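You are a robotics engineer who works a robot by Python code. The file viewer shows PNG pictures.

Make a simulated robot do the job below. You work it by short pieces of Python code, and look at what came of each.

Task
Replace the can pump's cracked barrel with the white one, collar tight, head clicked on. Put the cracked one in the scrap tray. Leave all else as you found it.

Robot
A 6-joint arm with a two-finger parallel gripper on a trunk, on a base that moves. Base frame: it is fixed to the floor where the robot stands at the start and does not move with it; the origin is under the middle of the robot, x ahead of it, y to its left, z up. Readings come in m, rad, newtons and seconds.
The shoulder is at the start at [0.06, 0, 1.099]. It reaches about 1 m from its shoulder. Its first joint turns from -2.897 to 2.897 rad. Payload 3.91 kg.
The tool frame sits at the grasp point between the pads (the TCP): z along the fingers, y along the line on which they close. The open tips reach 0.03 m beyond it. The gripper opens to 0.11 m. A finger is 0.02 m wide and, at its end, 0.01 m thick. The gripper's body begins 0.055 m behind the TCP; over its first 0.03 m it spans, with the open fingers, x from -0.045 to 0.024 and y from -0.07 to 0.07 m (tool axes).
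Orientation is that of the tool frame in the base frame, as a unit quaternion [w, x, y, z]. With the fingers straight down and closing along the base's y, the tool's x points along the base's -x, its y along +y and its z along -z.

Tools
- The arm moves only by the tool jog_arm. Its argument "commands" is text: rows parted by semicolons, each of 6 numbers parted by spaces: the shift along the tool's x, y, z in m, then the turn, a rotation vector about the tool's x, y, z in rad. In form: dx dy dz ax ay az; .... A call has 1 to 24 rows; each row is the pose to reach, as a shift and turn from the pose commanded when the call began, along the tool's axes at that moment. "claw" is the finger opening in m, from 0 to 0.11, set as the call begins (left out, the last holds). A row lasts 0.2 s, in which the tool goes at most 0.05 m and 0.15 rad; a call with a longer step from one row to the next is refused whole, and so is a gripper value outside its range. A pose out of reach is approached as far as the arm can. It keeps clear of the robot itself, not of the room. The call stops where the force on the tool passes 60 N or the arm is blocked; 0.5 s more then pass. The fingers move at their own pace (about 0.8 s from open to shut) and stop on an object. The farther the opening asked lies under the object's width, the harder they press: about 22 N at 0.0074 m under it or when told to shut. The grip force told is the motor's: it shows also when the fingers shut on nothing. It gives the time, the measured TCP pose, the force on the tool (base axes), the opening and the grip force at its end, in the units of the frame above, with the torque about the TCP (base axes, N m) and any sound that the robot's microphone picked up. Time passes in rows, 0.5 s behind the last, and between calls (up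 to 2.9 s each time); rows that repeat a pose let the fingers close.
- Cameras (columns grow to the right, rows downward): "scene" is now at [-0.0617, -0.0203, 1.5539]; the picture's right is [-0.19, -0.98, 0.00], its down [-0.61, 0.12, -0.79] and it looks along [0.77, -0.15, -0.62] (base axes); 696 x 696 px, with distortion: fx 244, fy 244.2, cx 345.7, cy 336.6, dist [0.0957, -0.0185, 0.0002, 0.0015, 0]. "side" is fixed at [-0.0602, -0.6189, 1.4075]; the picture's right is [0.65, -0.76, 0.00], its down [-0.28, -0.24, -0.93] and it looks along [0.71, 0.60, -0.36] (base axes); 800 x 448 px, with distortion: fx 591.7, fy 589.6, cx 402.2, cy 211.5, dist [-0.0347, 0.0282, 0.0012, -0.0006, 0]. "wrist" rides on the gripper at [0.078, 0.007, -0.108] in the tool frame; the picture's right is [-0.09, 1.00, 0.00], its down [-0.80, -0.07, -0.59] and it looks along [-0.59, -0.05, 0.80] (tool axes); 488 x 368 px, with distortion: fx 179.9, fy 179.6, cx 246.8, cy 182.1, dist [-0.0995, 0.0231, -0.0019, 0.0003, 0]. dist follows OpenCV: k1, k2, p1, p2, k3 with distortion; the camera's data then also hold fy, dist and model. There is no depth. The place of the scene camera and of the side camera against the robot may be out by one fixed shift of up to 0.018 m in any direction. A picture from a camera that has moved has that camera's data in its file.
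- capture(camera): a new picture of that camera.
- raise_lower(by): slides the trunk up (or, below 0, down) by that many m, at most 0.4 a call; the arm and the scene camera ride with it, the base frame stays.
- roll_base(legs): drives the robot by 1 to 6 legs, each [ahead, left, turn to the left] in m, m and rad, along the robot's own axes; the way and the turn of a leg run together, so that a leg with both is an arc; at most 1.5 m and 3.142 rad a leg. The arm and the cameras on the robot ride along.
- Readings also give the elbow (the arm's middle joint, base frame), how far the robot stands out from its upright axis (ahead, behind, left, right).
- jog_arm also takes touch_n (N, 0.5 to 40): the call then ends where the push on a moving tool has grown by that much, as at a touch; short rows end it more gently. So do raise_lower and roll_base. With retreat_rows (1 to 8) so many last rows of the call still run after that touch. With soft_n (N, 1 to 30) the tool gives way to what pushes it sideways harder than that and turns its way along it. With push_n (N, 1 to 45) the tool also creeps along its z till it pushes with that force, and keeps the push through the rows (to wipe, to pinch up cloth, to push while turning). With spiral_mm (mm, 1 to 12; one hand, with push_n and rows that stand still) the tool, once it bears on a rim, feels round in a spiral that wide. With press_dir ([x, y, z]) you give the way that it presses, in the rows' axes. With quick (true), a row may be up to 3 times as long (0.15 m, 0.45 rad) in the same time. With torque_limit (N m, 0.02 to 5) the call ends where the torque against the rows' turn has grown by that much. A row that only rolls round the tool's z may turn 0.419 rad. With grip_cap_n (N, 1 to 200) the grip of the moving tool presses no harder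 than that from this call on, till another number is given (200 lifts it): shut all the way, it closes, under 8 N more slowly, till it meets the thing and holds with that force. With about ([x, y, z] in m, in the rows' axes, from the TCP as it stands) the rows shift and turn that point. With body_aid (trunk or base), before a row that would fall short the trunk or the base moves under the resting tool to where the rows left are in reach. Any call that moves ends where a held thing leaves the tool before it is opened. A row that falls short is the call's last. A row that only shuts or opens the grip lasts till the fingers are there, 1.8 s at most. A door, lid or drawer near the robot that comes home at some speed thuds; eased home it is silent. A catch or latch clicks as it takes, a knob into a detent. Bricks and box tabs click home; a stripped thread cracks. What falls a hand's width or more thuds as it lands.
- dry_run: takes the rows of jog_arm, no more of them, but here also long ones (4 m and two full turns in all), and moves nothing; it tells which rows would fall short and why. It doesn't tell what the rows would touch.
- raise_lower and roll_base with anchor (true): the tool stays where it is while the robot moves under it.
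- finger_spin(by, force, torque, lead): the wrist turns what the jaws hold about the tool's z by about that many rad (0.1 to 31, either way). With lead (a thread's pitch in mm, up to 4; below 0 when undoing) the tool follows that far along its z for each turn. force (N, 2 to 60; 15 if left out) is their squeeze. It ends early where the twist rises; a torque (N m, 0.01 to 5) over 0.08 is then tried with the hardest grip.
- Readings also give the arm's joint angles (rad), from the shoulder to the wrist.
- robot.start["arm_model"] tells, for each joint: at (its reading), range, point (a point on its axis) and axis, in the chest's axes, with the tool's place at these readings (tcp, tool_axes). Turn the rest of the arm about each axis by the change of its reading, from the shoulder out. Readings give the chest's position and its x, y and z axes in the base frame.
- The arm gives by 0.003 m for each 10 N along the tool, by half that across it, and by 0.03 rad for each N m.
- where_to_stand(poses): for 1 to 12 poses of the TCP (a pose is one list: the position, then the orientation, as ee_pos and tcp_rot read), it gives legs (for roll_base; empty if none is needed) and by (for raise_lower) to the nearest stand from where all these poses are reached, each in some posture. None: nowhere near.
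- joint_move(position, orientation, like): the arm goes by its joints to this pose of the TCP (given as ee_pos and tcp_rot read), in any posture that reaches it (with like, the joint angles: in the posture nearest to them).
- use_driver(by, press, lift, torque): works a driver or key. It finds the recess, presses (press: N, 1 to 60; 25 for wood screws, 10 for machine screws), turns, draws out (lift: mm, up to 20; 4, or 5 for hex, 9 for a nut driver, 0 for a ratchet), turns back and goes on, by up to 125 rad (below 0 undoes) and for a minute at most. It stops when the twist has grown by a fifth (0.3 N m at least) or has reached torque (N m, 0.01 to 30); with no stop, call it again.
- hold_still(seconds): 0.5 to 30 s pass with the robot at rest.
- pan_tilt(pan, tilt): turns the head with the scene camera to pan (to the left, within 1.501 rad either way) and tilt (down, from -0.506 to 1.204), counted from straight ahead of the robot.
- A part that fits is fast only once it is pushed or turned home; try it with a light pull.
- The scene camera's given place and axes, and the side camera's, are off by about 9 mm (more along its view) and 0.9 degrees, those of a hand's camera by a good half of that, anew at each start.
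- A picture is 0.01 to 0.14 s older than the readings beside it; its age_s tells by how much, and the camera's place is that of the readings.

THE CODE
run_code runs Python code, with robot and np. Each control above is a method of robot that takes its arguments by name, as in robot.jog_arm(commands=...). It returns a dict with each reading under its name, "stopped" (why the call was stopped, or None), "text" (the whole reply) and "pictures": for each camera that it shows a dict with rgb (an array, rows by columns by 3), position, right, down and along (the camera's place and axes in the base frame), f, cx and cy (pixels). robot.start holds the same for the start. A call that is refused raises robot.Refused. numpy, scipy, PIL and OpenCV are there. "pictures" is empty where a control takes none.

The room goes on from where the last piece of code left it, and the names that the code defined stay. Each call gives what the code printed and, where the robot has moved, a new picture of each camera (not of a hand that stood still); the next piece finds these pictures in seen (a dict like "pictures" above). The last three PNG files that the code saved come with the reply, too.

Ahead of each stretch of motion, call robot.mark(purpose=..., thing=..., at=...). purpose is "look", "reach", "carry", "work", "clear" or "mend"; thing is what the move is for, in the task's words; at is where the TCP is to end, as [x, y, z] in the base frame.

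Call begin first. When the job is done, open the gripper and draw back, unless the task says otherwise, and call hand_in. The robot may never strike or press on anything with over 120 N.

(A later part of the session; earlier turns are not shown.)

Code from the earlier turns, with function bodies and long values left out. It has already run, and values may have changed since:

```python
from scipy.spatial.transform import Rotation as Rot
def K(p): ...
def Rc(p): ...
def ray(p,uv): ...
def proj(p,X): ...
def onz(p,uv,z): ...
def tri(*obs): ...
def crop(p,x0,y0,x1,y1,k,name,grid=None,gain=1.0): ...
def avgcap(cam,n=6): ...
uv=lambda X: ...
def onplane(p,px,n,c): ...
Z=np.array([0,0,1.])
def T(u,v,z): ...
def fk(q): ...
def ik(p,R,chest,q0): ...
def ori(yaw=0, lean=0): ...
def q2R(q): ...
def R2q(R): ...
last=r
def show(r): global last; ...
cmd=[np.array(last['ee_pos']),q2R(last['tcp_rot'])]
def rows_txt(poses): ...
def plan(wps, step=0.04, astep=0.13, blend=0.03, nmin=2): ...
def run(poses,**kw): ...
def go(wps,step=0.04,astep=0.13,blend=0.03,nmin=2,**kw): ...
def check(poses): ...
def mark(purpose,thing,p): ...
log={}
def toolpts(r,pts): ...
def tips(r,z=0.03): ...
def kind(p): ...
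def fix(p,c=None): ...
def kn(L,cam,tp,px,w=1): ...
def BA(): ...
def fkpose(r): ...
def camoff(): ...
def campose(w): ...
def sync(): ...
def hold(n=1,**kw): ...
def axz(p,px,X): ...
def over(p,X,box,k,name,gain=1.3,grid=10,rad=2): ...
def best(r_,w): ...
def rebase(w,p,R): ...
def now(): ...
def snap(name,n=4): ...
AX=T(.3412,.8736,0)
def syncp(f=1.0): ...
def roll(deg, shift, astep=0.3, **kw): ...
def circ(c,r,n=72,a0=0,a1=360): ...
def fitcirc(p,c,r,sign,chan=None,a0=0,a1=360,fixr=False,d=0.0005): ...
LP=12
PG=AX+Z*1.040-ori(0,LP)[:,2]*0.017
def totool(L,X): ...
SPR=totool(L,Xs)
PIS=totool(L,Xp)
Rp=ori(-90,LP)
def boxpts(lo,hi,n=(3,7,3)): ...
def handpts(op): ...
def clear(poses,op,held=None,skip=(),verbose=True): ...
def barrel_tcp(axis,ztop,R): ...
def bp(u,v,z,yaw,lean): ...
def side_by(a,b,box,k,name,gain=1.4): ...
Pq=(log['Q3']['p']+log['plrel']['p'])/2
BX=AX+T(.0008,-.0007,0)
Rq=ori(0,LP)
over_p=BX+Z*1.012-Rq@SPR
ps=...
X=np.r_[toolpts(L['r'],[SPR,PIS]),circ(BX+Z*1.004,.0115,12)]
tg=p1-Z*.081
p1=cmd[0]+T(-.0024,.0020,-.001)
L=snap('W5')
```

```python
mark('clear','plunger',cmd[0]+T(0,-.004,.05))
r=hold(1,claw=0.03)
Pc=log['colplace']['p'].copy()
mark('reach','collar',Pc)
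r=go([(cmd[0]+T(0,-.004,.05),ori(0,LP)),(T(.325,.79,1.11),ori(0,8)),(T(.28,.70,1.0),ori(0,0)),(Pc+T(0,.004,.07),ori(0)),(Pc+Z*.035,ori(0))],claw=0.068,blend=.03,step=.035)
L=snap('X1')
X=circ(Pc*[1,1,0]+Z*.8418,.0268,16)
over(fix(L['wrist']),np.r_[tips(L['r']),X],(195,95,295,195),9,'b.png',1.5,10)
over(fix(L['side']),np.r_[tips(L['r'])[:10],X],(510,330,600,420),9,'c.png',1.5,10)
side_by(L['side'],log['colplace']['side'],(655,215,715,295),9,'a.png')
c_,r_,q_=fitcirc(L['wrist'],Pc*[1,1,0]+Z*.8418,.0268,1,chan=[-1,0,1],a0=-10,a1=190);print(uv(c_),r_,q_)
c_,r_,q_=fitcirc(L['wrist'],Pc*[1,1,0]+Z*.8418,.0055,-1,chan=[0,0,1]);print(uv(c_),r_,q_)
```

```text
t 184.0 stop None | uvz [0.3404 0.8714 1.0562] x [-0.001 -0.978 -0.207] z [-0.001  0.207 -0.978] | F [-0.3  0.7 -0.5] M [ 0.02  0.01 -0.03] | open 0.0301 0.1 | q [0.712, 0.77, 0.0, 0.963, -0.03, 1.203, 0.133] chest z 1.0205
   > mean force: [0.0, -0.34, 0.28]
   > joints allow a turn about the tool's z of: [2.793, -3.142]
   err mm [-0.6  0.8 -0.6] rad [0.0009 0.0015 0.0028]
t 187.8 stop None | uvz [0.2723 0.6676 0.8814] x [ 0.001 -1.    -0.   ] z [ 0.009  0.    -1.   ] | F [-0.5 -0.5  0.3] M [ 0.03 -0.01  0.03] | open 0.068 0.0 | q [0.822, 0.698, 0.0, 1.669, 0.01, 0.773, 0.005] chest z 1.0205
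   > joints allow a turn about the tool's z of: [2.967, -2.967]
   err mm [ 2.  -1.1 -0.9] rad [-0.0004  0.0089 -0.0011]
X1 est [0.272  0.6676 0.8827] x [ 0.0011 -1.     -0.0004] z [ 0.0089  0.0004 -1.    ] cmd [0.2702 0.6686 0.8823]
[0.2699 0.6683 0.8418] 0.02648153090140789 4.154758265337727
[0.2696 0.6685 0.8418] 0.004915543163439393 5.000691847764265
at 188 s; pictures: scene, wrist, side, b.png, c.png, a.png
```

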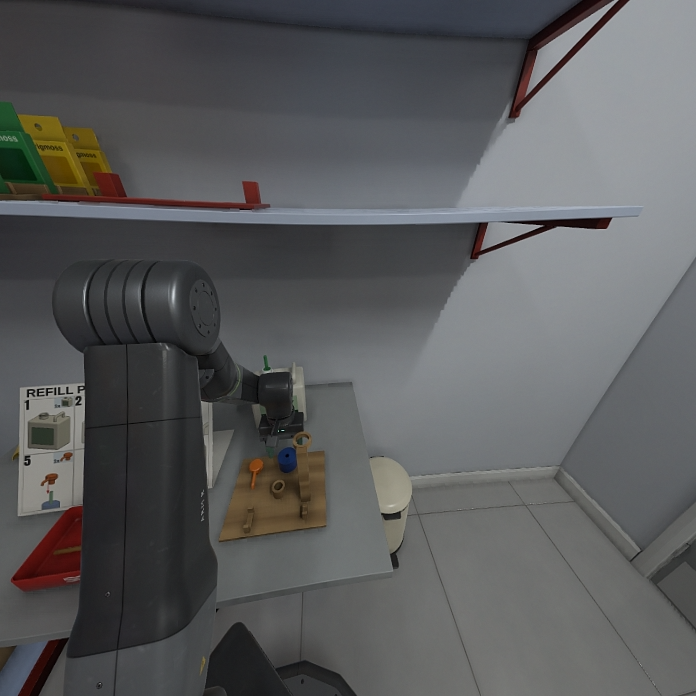

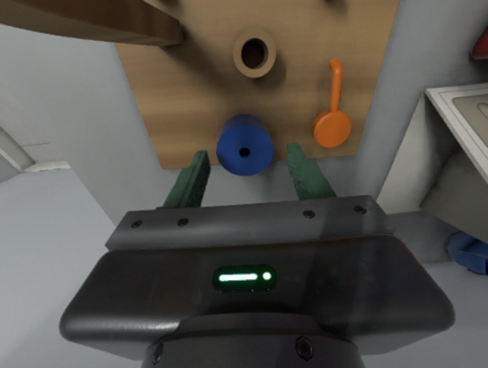

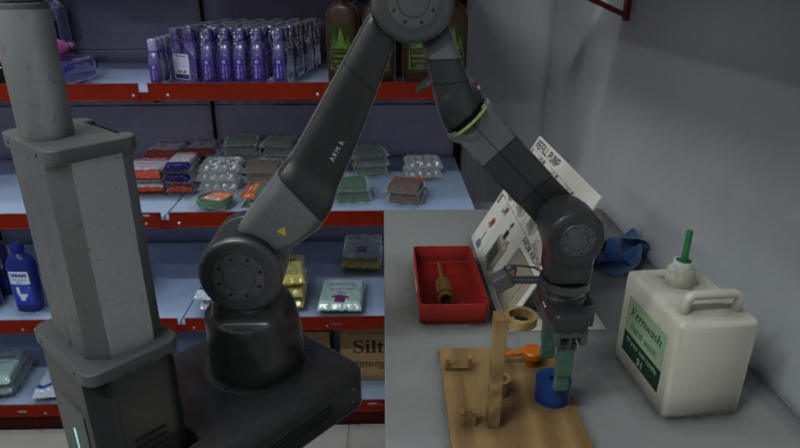

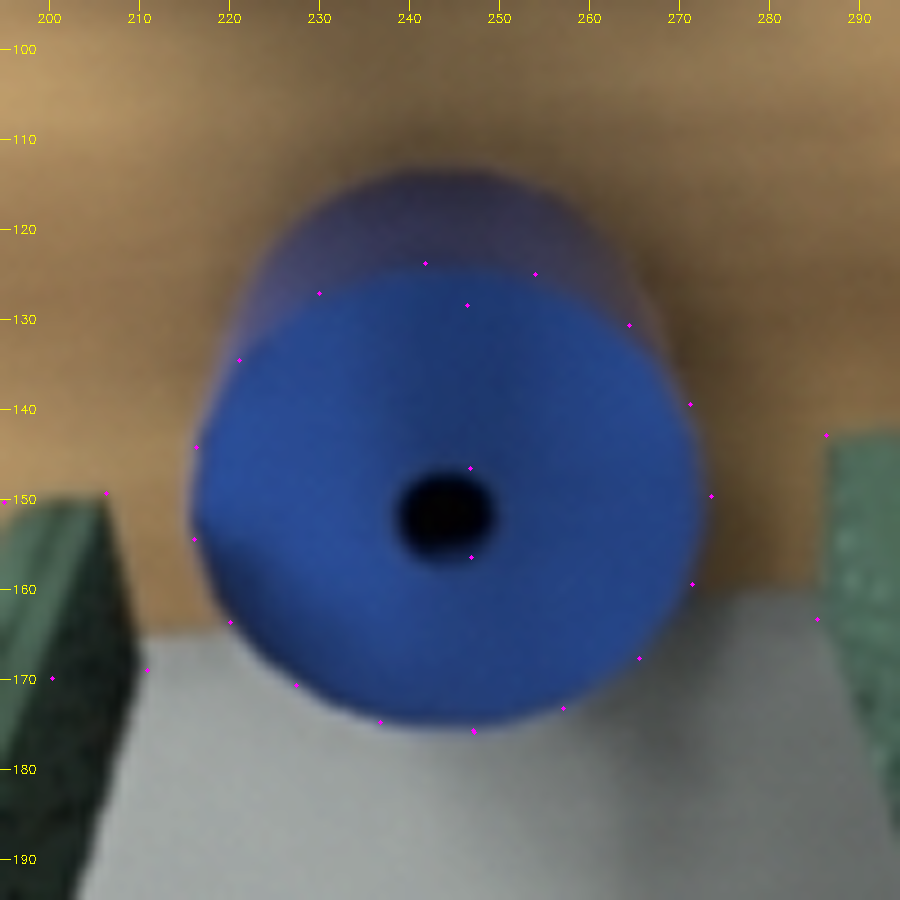

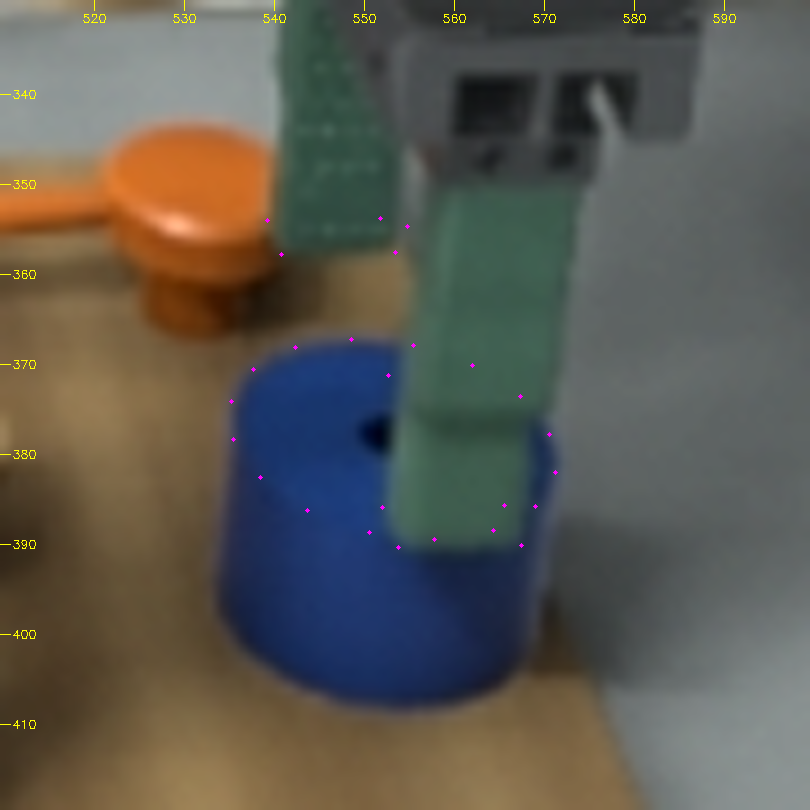

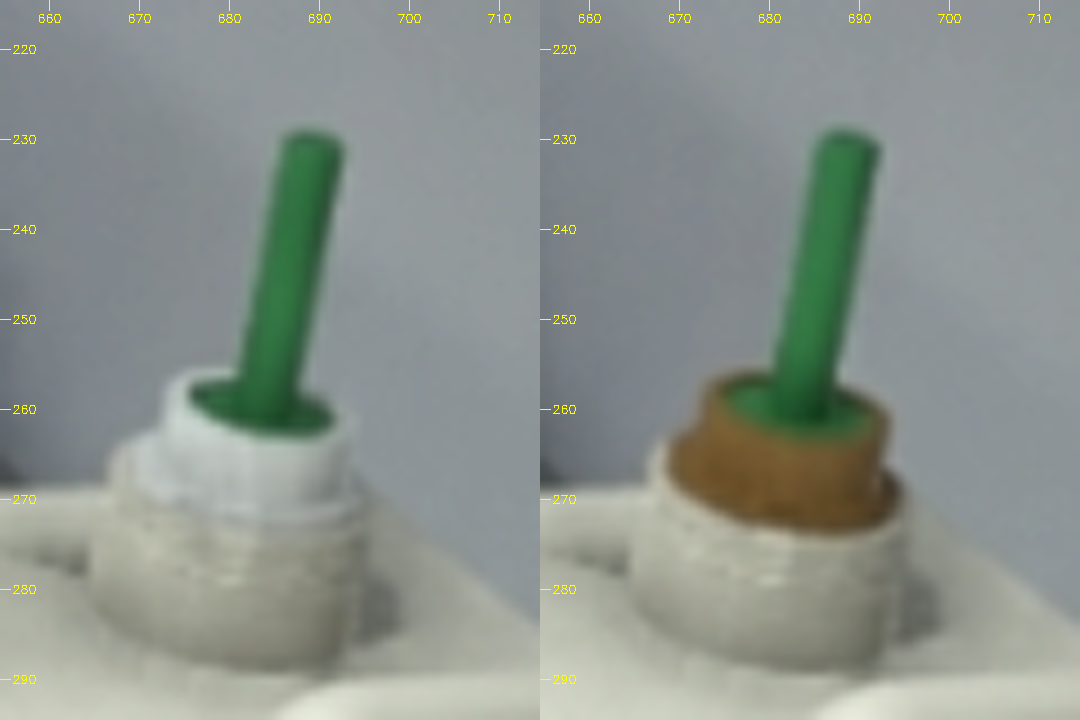

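```python
def syncr(f):
    R=q2R(last['tcp_rot']);cmd[1]=Rot.from_rotvec(f*Rot.from_matrix(R@cmd[1].T).as_rotvec()).as_matrix()@cmd[1]
syncp(.8);syncr(.7)
r=go([(Pc+T(-.0003,-.0002,0),ori(0))],step=.012)
r=hold(1,claw=0.0)
L=snap('X2')
side_by(L['wrist'],log['colplace']['wrist'],(205,115,290,205),6,'c.png')
mark('carry','collar',AX+Z*1.024)
r=go([(cmd[0]+T(0,.003,.05),ori(0)),(T(.282,.70,1.0),ori(0)),(T(.295,.725,1.05),ori(10))],step=.035)
ps=plan([(T(.325,.79,1.125),ori(70)),(AX+Z*1.13,ori(150)),(AX+Z*1.112,ori(160))],astep=.14);print(len(ps));clear(ps[::3],.054)
r=run(ps)
L=snap('X3')
X=np.r_[toolpts(L['r'],[[0,0,.0055],[0,0,.04]]),[AX+Z*1.053],circ(AX+Z*1.004,.0115,12)]
over(fix(L['side']),X,(650,180,730,290),9,'a.png',1.5,10)
over(fix(L['wrist']),X,(205,95,290,205),9,'b.png',1.7,10)
```

```text
t 189.2 stop None | uvz [0.2695 0.6687 0.8473] x [-0.001 -1.     0.001] z [ 0.002 -0.001 -1.   ] | F [ 0.   0.  -0.4] M [-0.02  0.04 -0.02] | open 0.068 0.0 | q [0.826, 0.773, 0.0, 1.679, -0.002, 0.689, 0.01] chest z 1.0205
   > joints allow a turn about the tool's z of: [2.967, -2.967]
   err mm [-0.4  0.2  0. ] rad [0.0008 0.0018 0.0008]
t 190.4 stop None | uvz [0.269  0.6682 0.8478] x [-0.001 -1.     0.008] z [-0.001 -0.008 -1.   ] | F [ 0.4  0.2 -0.1] M [-0.01  0.04  0.  ] | open 0.0535 21.9 | q [0.827, 0.773, 0.0, 1.676, 0.0, 0.698, 0.009] chest z 1.0205
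   > mean force: [0.1, -0.03, -0.07]
   > joints allow a turn about the tool's z of: [2.967, -2.967]
   err mm [-1.  -0.2  0.5] rad [ 0.0081 -0.0014  0.0008]
X2 est [0.2687 0.6684 0.8483] x [-0.0008 -1.      0.0081] z [-0.0014 -0.0081 -1.    ] cmd [0.2699 0.6684 0.8473]
t 193.1 stop None | uvz [0.2938 0.7237 1.049 ] x [-0.176 -0.984  0.007] z [ 0.001 -0.007 -1.   ] | F [-0.2 -0.3 -0.3] M [-0.07  0.    0.01] | open 0.0535 21.9 | q [0.778, 0.552, 0.0, 1.328, -0.002, 1.267, -0.119] chest z 1.0205
   > joints allow a turn about the tool's z of: [3.142, -2.793]
   err mm [-1.2 -1.3 -1. ] rad [0.0072 0.0006 0.0023]
21
[0.296 0.728 1.054] [ 0.77  0.55  1.32 -0.    1.27 -0.16]  hand-can 92 | wrist-shelf 142 | fore-shelf 106 | elbow-shelf 151
[0.307 0.752 1.081] [ 0.76  0.58  1.2  -0.    1.37 -0.53]  hand-handle 83 | wrist-shelf 114 | fore-shelf 89 | elbow-shelf 143
[0.319 0.777 1.111] [ 0.74  0.62  1.05 -0.    1.47 -0.92]  hand-handle 100 | wrist-shelf 85 | fore-shelf 73 | elbow-shelf 130
[0.327 0.802 1.126] [ 0.73  0.67  0.93 -0.    1.55 -1.32]  hand-handle 117 | wrist-shelf 70 | fore-shelf 69 | elbow-shelf 115
[0.332 0.827 1.127] [ 0.73  0.73  0.82 -0.    1.59 -1.73]  hand-wall 115 | wrist-shelf 68 | fore-shelf 71 | elbow-shelf 99
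[0.337 0.852 1.129] [ 0.72  0.8   0.7  -0.    1.65 -2.14]  hand-wall 88 | wrist-shelf 67 | fore-shelf 70 | elbow-shelf 88
[0.341 0.873 1.124] [ 0.72  0.86  0.6  -0.    1.68 -2.55]  hand-wall 46 | wrist-shelf 71 | fore-shelf 74 | elbow-shelf 83
every row is in reach
t 197.8 stop None | uvz [0.3419 0.8742 1.1122] x [-0.34   0.94  -0.004] z [-0.003 -0.005 -1.   ] | F [-0.4 -0.6 -1.2] M [-0.01  0.    0.01] | open 0.0535 21.6 | q [0.717, 0.864, 0.0, 0.62, -0.003, 1.66, -2.677] chest z 1.0205
   > joints allow a turn about the tool's z of: [5.585, -0.175]
   err mm [0.7 0.6 0.2] rad [ 0.0053 -0.0034  0.0021]
X3 est [0.3412 0.8737 1.1121] x [-0.34    0.9404 -0.0039] z [-0.0034 -0.0053 -1.    ] cmd [0.3412 0.8736 1.112 ]
at 198 s; pictures: scene, wrist, side, c.png, a.png, b.png
```

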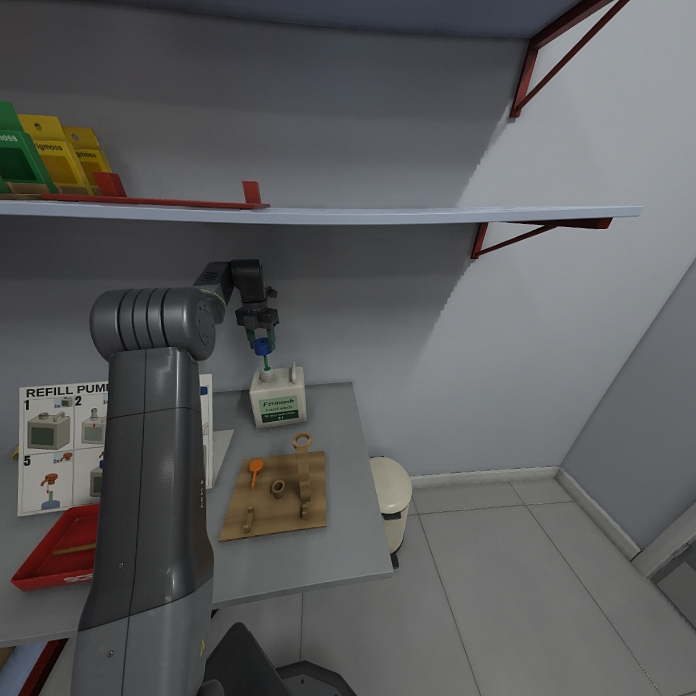

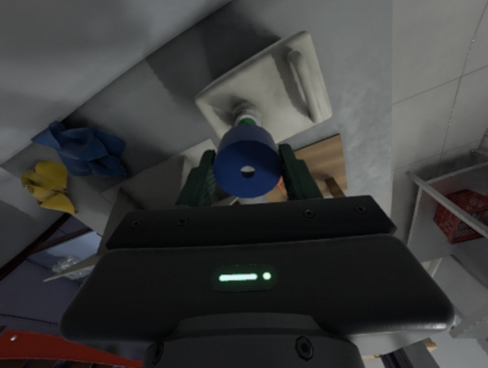

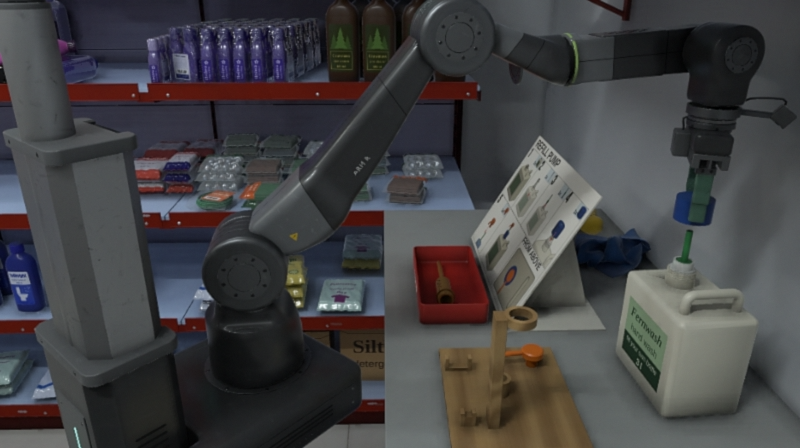

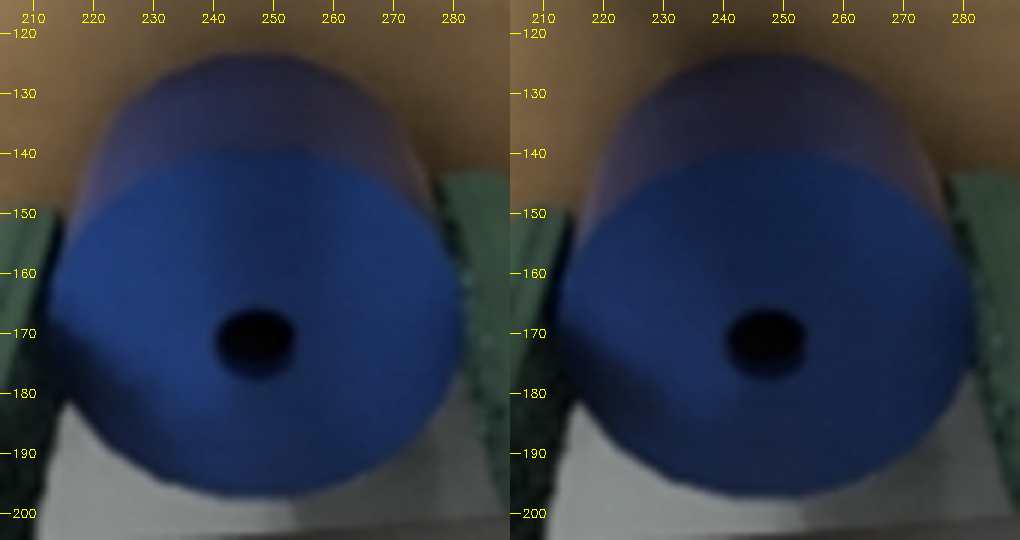

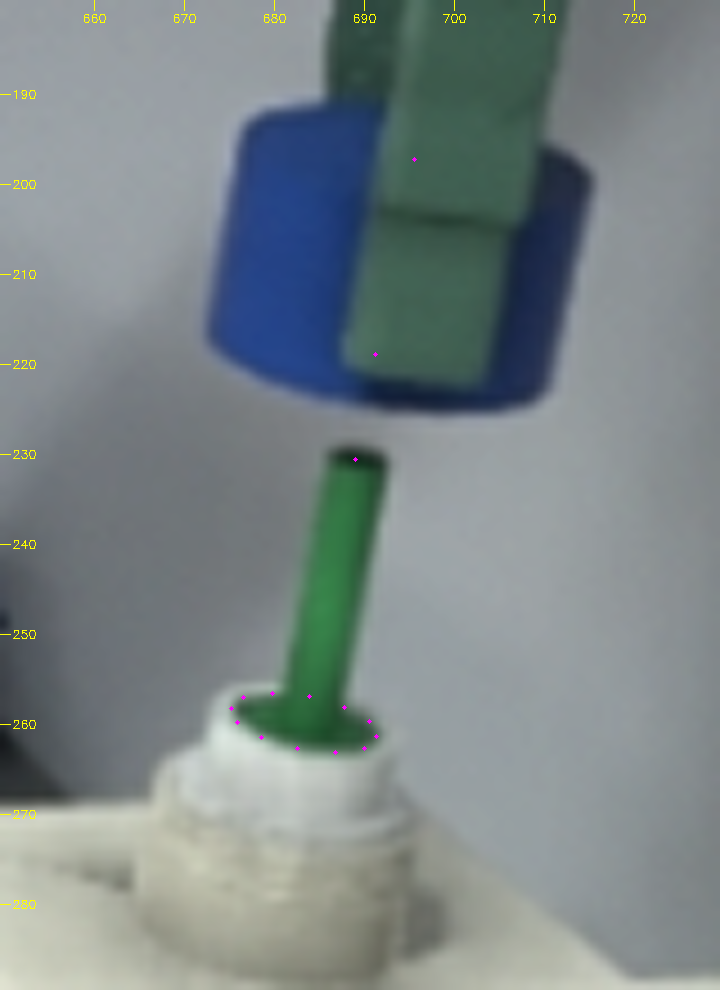

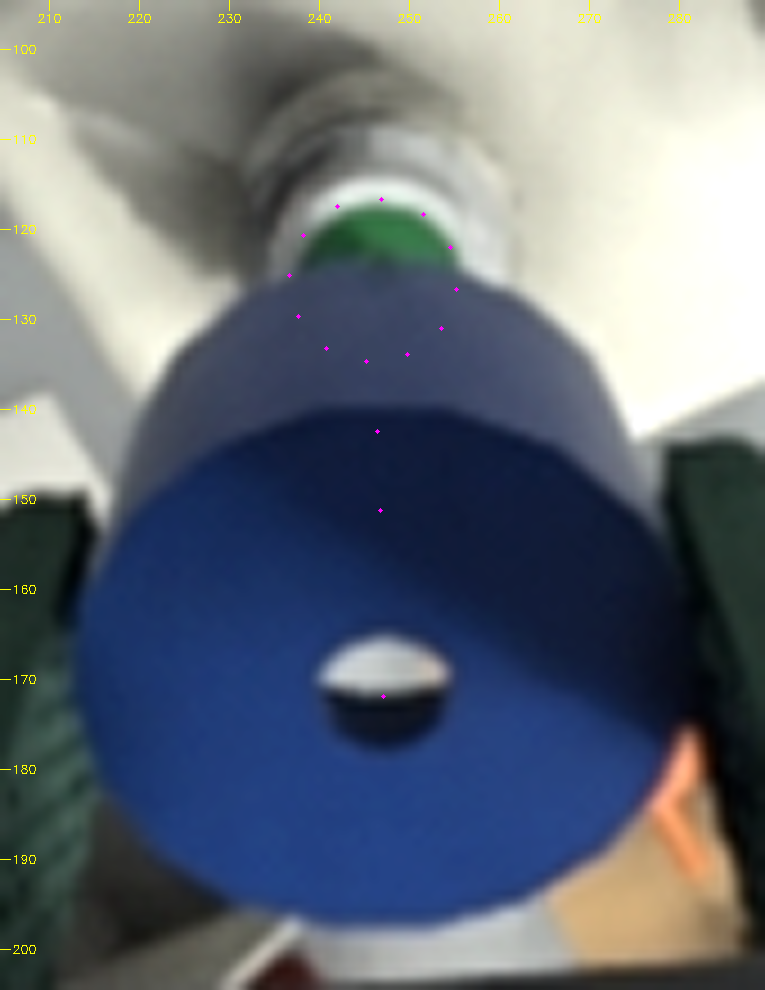

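```python
p1=cmd[0]+T(-.0003,-.0006,0)
zs=[1.107,1.10,1.09,1.08,1.072,1.067,1.064,1.0615,1.059,1.056,1.052,1.047,1.042,1.037,1.033,1.030,1.027,1.025,1.023,1.021]
r=run([(p1*[1,1,0]+Z*z_,cmd[1]) for z_ in zs],touch_n=3)
L=snap('X4')
X=np.r_[toolpts(L['r'],[[0,0,.0055],[0,0,.04]]),[AX+Z*1.053]]
over(fix(L['side']),X,(650,190,730,300),9,'a.png',1.5,10)
over(fix(L['wrist']),X,(205,100,290,210),9,'b.png',1.7,10)
```

```text
t 200.6 stop stopped in row 9: the force on the tool changed by as much as was asked; the commanded pose now lies on the row's line, as far along as the tool got | uvz [0.342  0.8721 1.0624] x [-0.34   0.94  -0.002] z [-0.003 -0.003 -1.   ] | F [ 0.1 -0.1 -0.8] M [ 0.01 -0.01  0.  ] | open 0.0535 22.4 | q [0.717, 0.876, 0.0, 0.733, -0.003, 1.534, -2.676] chest z 1.0205
   > joints allow a turn about the tool's z of: [5.585, -0.175]
   > stopped in row 9: the force on the tool changed by as much as was asked; the commanded pose now lies on the row's line, as far along as the tool got
X4 est [0.3416 0.8724 1.0632] x [-0.34    0.9404 -0.0022] z [-0.0029 -0.0034 -1.    ] cmd [0.3416 0.8724 1.0632]
at 201 s; pictures: scene, wrist, side, a.png, b.png
```

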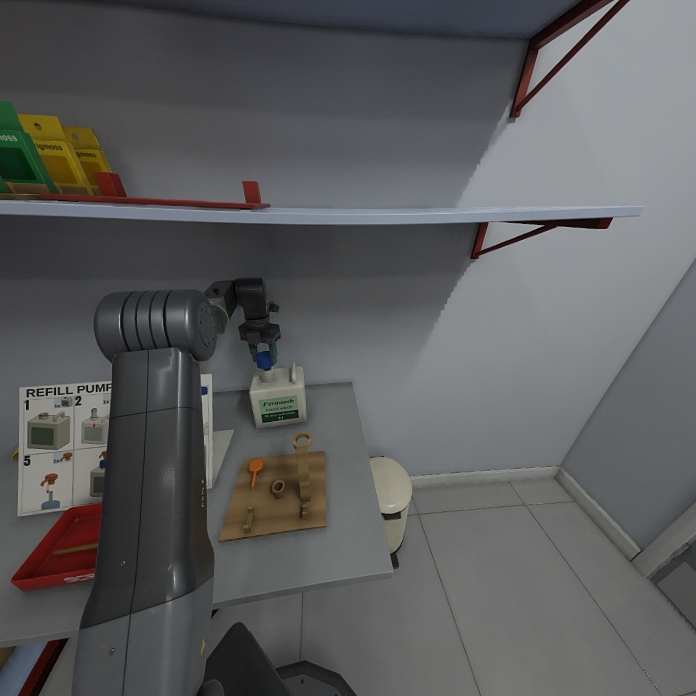

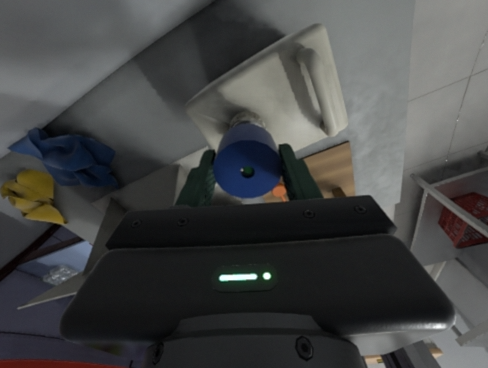

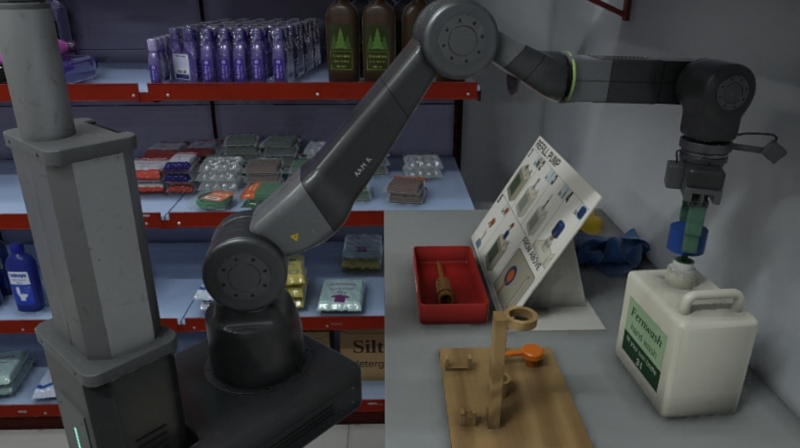

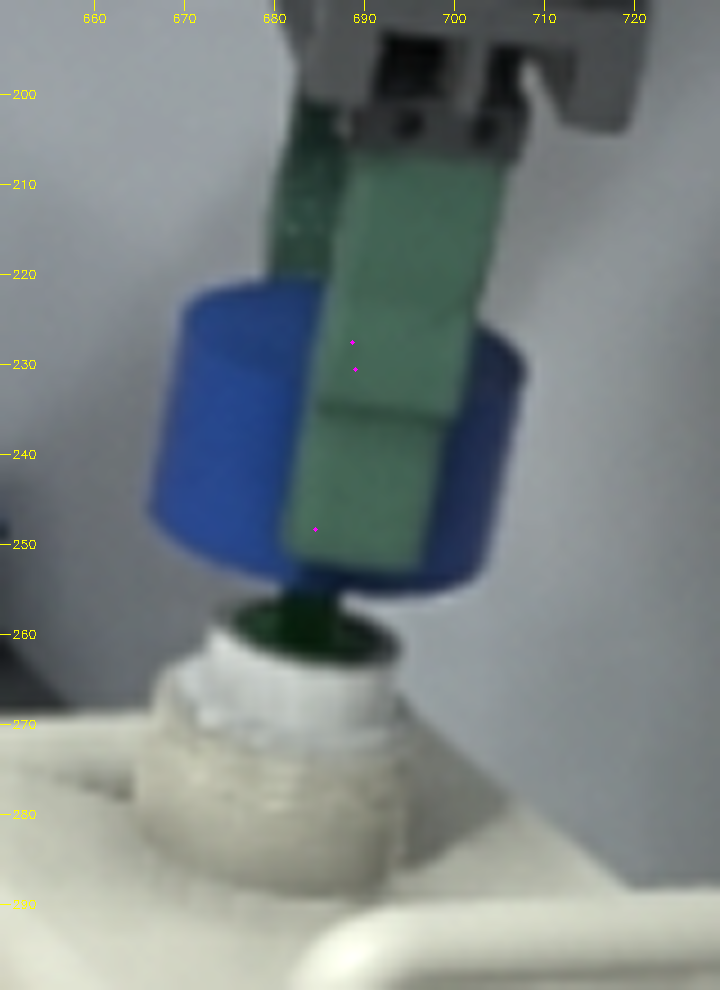

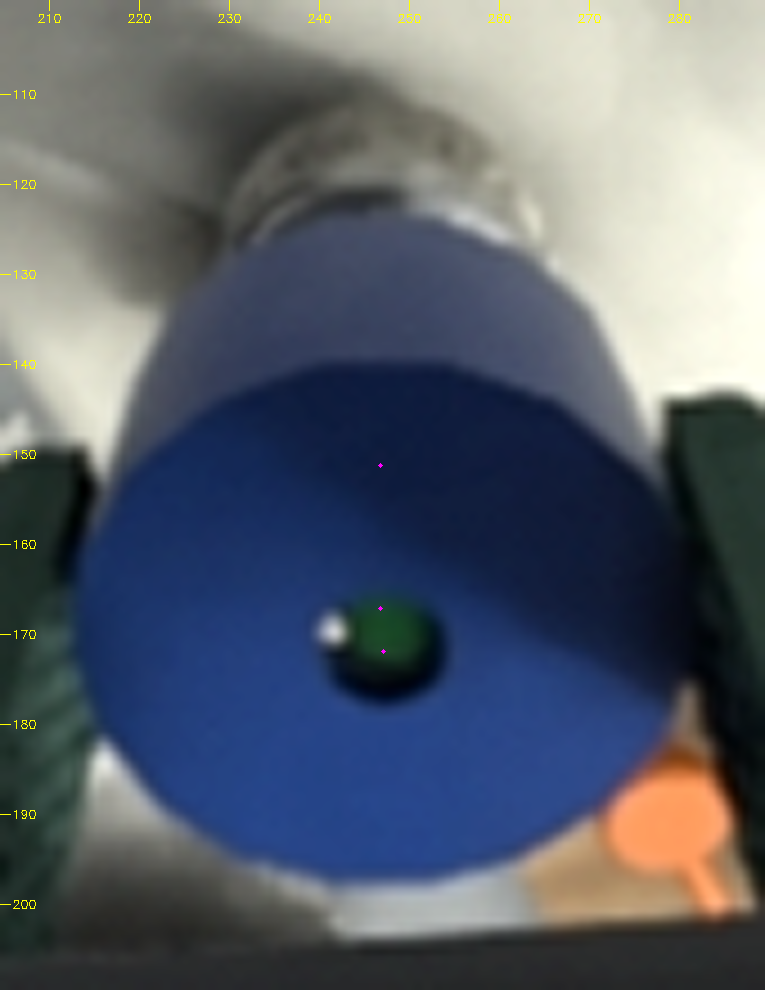

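```python
p1=cmd[0]+T(-.0013,.0007,0)
zs=[1.064,1.0635,1.062,1.060,1.057,1.052,1.047,1.042,1.037,1.033,1.030,1.027,1.025,1.023,1.021]
r=run([(p1*[1,1,0]+Z*z_,cmd[1]) for z_ in zs],touch_n=3)
L=snap('X5')
X=np.r_[toolpts(L['r'],[[0,0,.0055],[0,0,.04]]),[AX+Z*1.053]]
over(fix(L['side']),X,(650,190,730,300),9,'a.png',1.5,10)
over(fix(L['wrist']),X,(205,100,290,210),9,'b.png',1.7,10)
```

```text
t 203.8 stop stopped in row 13: the force on the tool changed by as much as was asked; the commanded pose now lies on the row's line, as far along as the tool got | uvz [0.3406 0.8749 1.0286] x [-0.34   0.94  -0.002] z [-0.003 -0.003 -1.   ] | F [0.9 0.5 0.3] M [ 0.01  0.01 -0.03] | open 0.0535 22.3 | q [0.721, 0.901, 0.0, 0.785, -0.002, 1.459, -2.679] chest z 1.0205
   > joints allow a turn about the tool's z of: [5.585, -0.175]
   > stopped in row 13: the force on the tool changed by as much as was asked; the commanded pose now lies on the row's line, as far along as the tool got
X5 est [0.3397 0.8739 1.029 ] x [-0.34    0.9404 -0.0022] z [-0.0029 -0.0034 -1.    ] cmd [0.3397 0.8739 1.029 ]
at 204 s; pictures: scene, wrist, side, a.png, b.png
```

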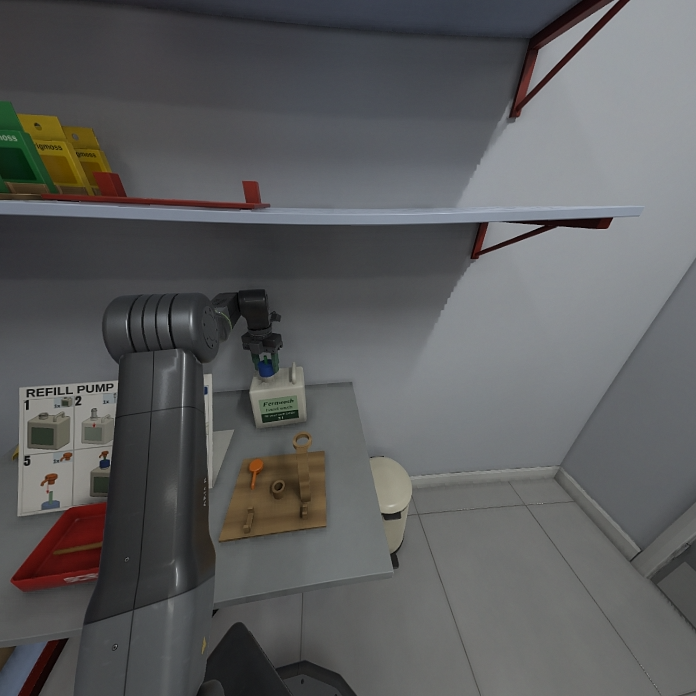

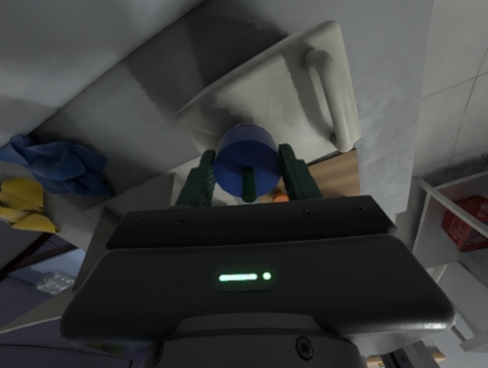

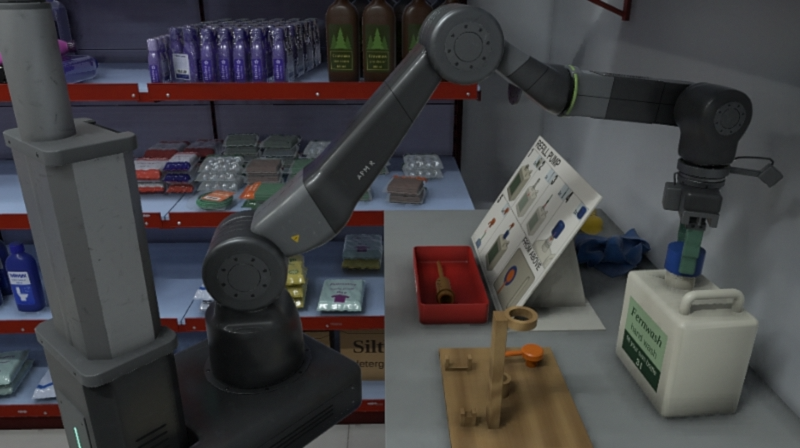

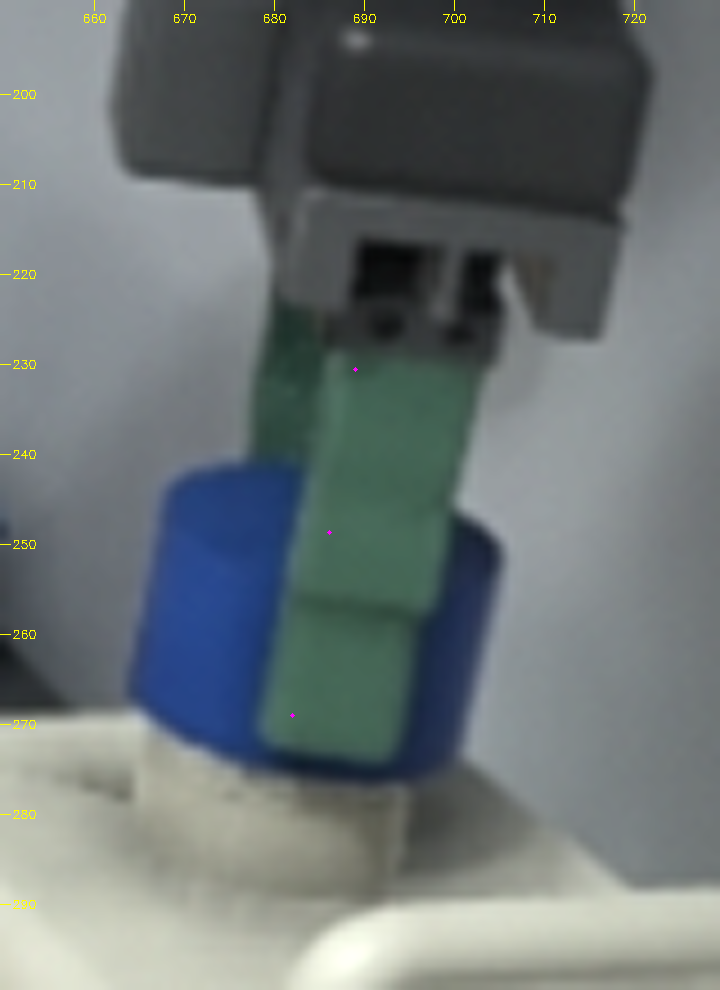

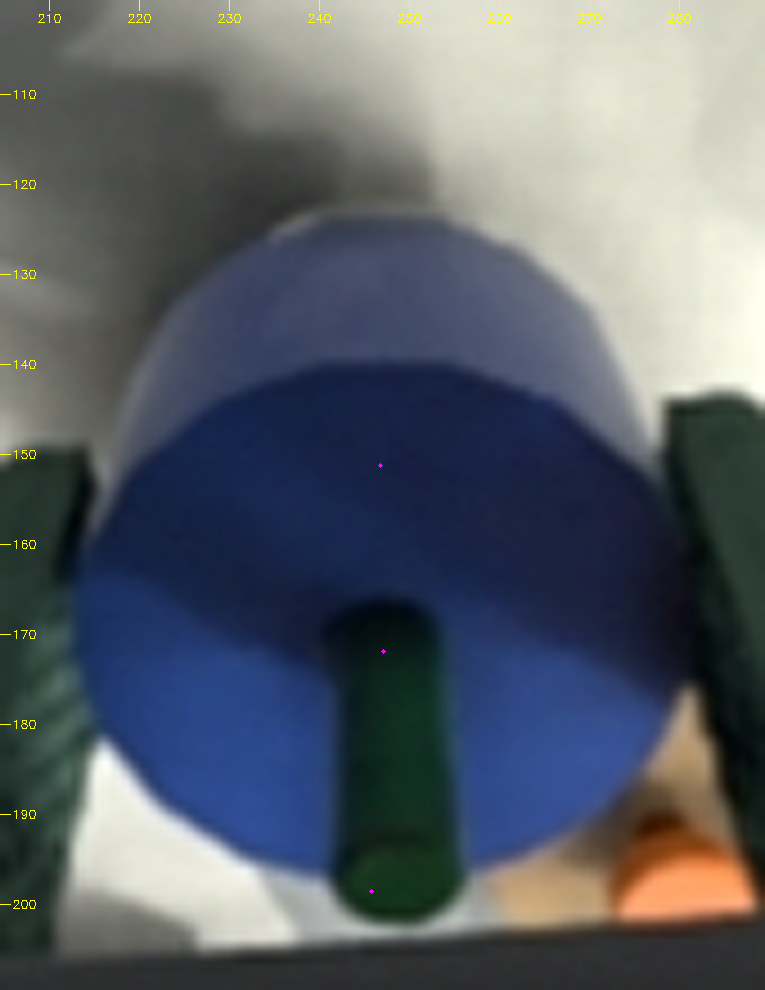

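```python
p1=cmd[0]+T(.0012,-.0011,0)
zs=[1.0295,1.029,1.028,1.0265,1.025,1.0235,1.022,1.0205,1.019]
r=run([(p1*[1,1,0]+Z*z_,cmd[1]) for z_ in zs],touch_n=3.5)
L=snap('X6')
side_by(L['side'],log['K5']['side'],(655,215,715,300),9,'a.png')
side_by(L['wrist'],log['K5']['wrist'],(205,110,290,210),6,'b.png',1.7)
```

```text
t 205.7 stop stopped in row 7: the force on the tool changed by as much as was asked; the commanded pose now lies on the row's line, as far along as the tool got | uvz [0.3417 0.8732 1.0235] x [-0.34   0.94  -0.002] z [-0.003 -0.003 -1.   ] | F [-1.5  1.6  0.4] M [-0.04  0.02  0.  ] | open 0.0535 21.9 | q [0.719, 0.899, 0.0, 0.801, -0.003, 1.443, -2.676] chest z 1.0205
   > joints allow a turn about the tool's z of: [5.585, -0.175]
   > stopped in row 7: the force on the tool changed by as much as was asked; the commanded pose now lies on the row's line, as far along as the tool got
X6 est [0.3406 0.8726 1.0243] x [-0.34    0.9404 -0.0022] z [-0.0029 -0.0034 -1.    ] cmd [0.3406 0.8726 1.0243]
at 206 s; pictures: scene, wrist, side, a.png, b.png
```

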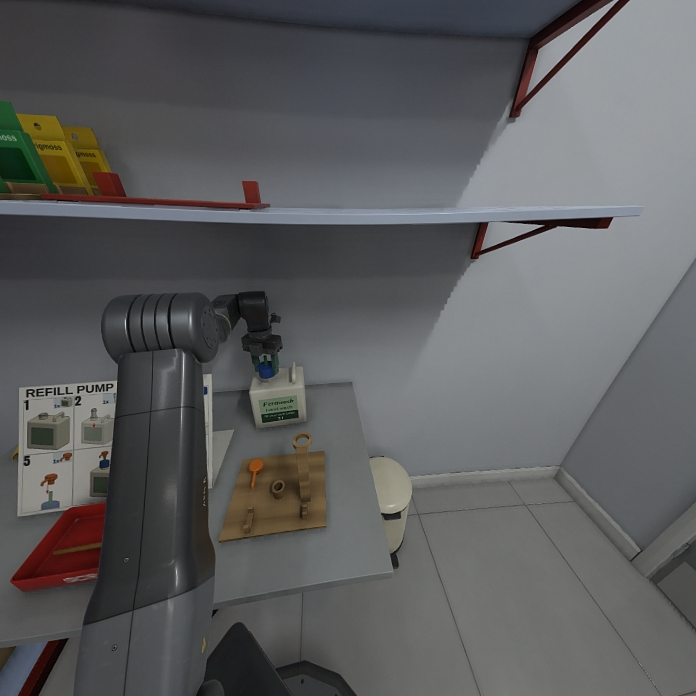

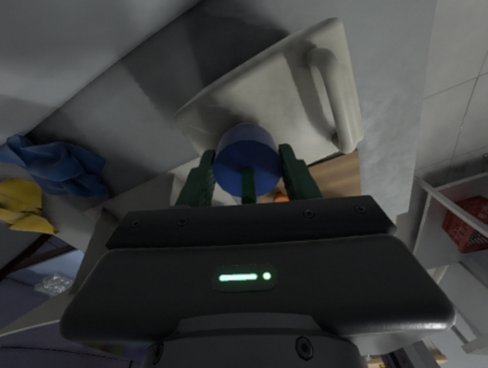

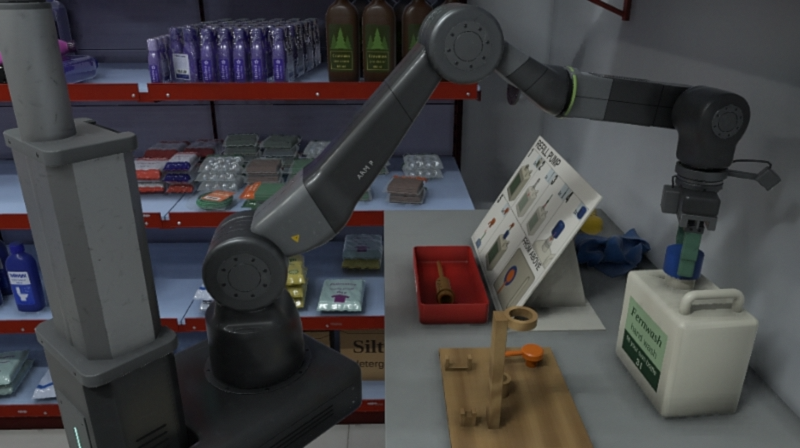

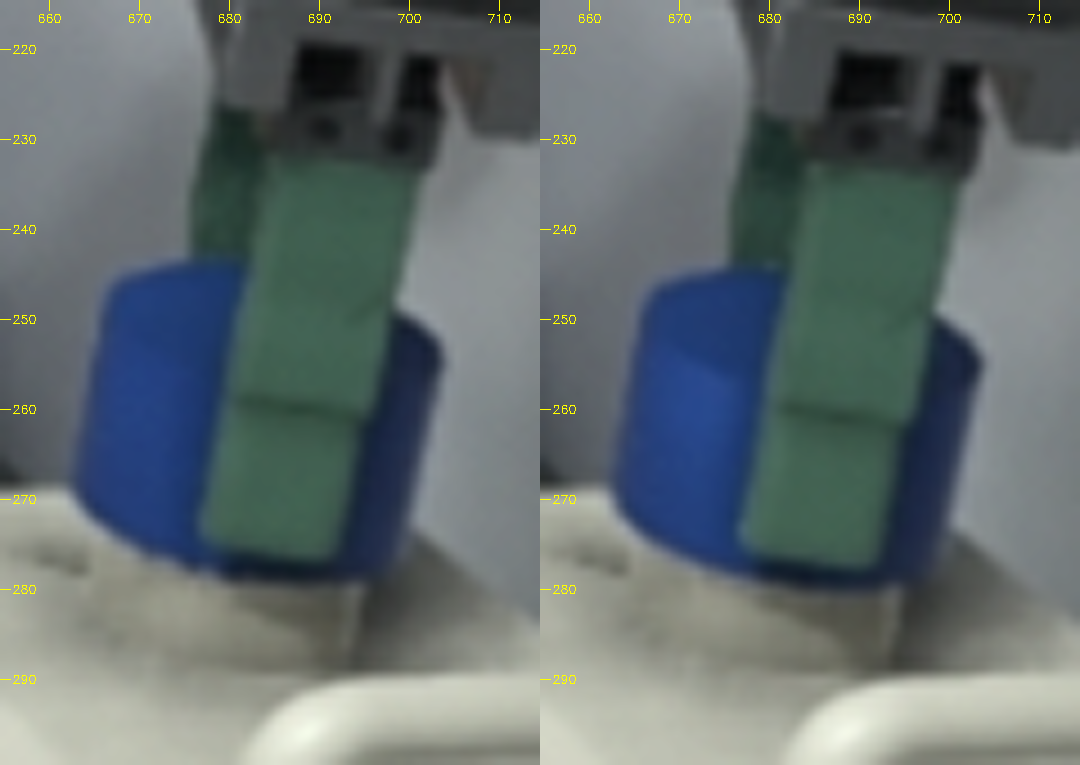

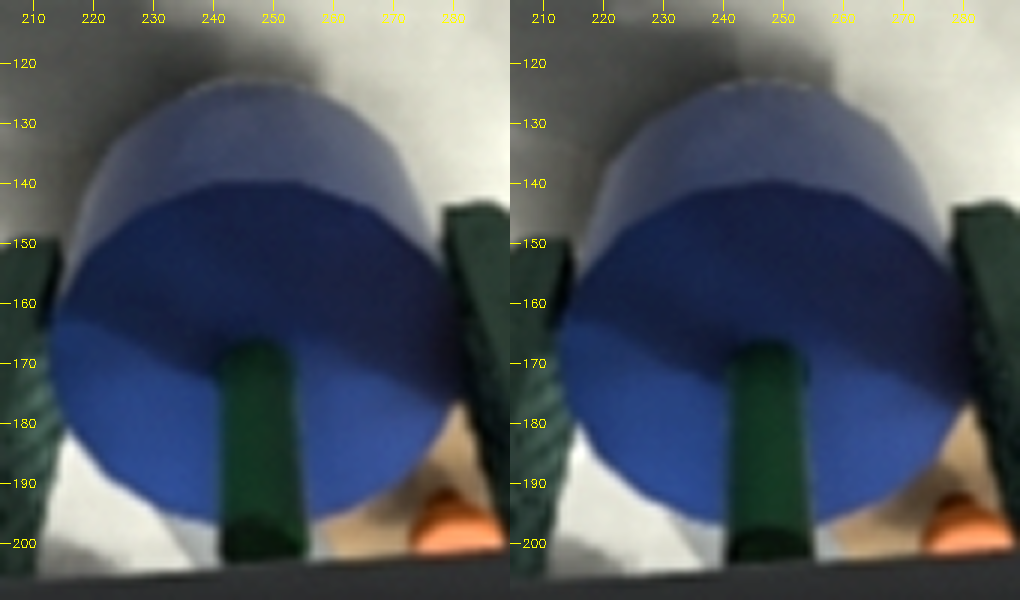

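```python
mark('work','collar',AX+Z*1.015)
r=roll(-160,T(.0002,.0005,-.0025),astep=.25,torque_limit=0.3)
L=snap('Y1')
side_by(L['side'],log['K4']['side'],(655,215,715,300),9,'a.png')
side_by(L['wrist'],log['K4']['wrist'],(205,110,290,210),6,'b.png',1.3)
```

```text
t 208.8 stop None | uvz [0.3413 0.8735 1.0228] x [ 0.004 -1.     0.002] z [ 0.004 -0.002 -1.   ] | F [-0.7 -2.7  2.9] M [-0.06 -0.    0.07] | open 0.0535 21.8 | q [0.721, 0.902, 0.0, 0.796, 0.002, 1.443, 0.117] chest z 1.0205
   > joints allow a turn about the tool's z of: [2.793, -2.967]
   yaw -0.2 cmd [0.3408 0.8731 1.0218]
Y1 est [0.341  0.8737 1.0237] x [ 0.0037 -1.      0.0016] z [ 0.0037 -0.0016 -1.    ] cmd [0.3408 0.8731 1.0218]
at 209 s; pictures: scene, wrist, side, a.png, b.png
```

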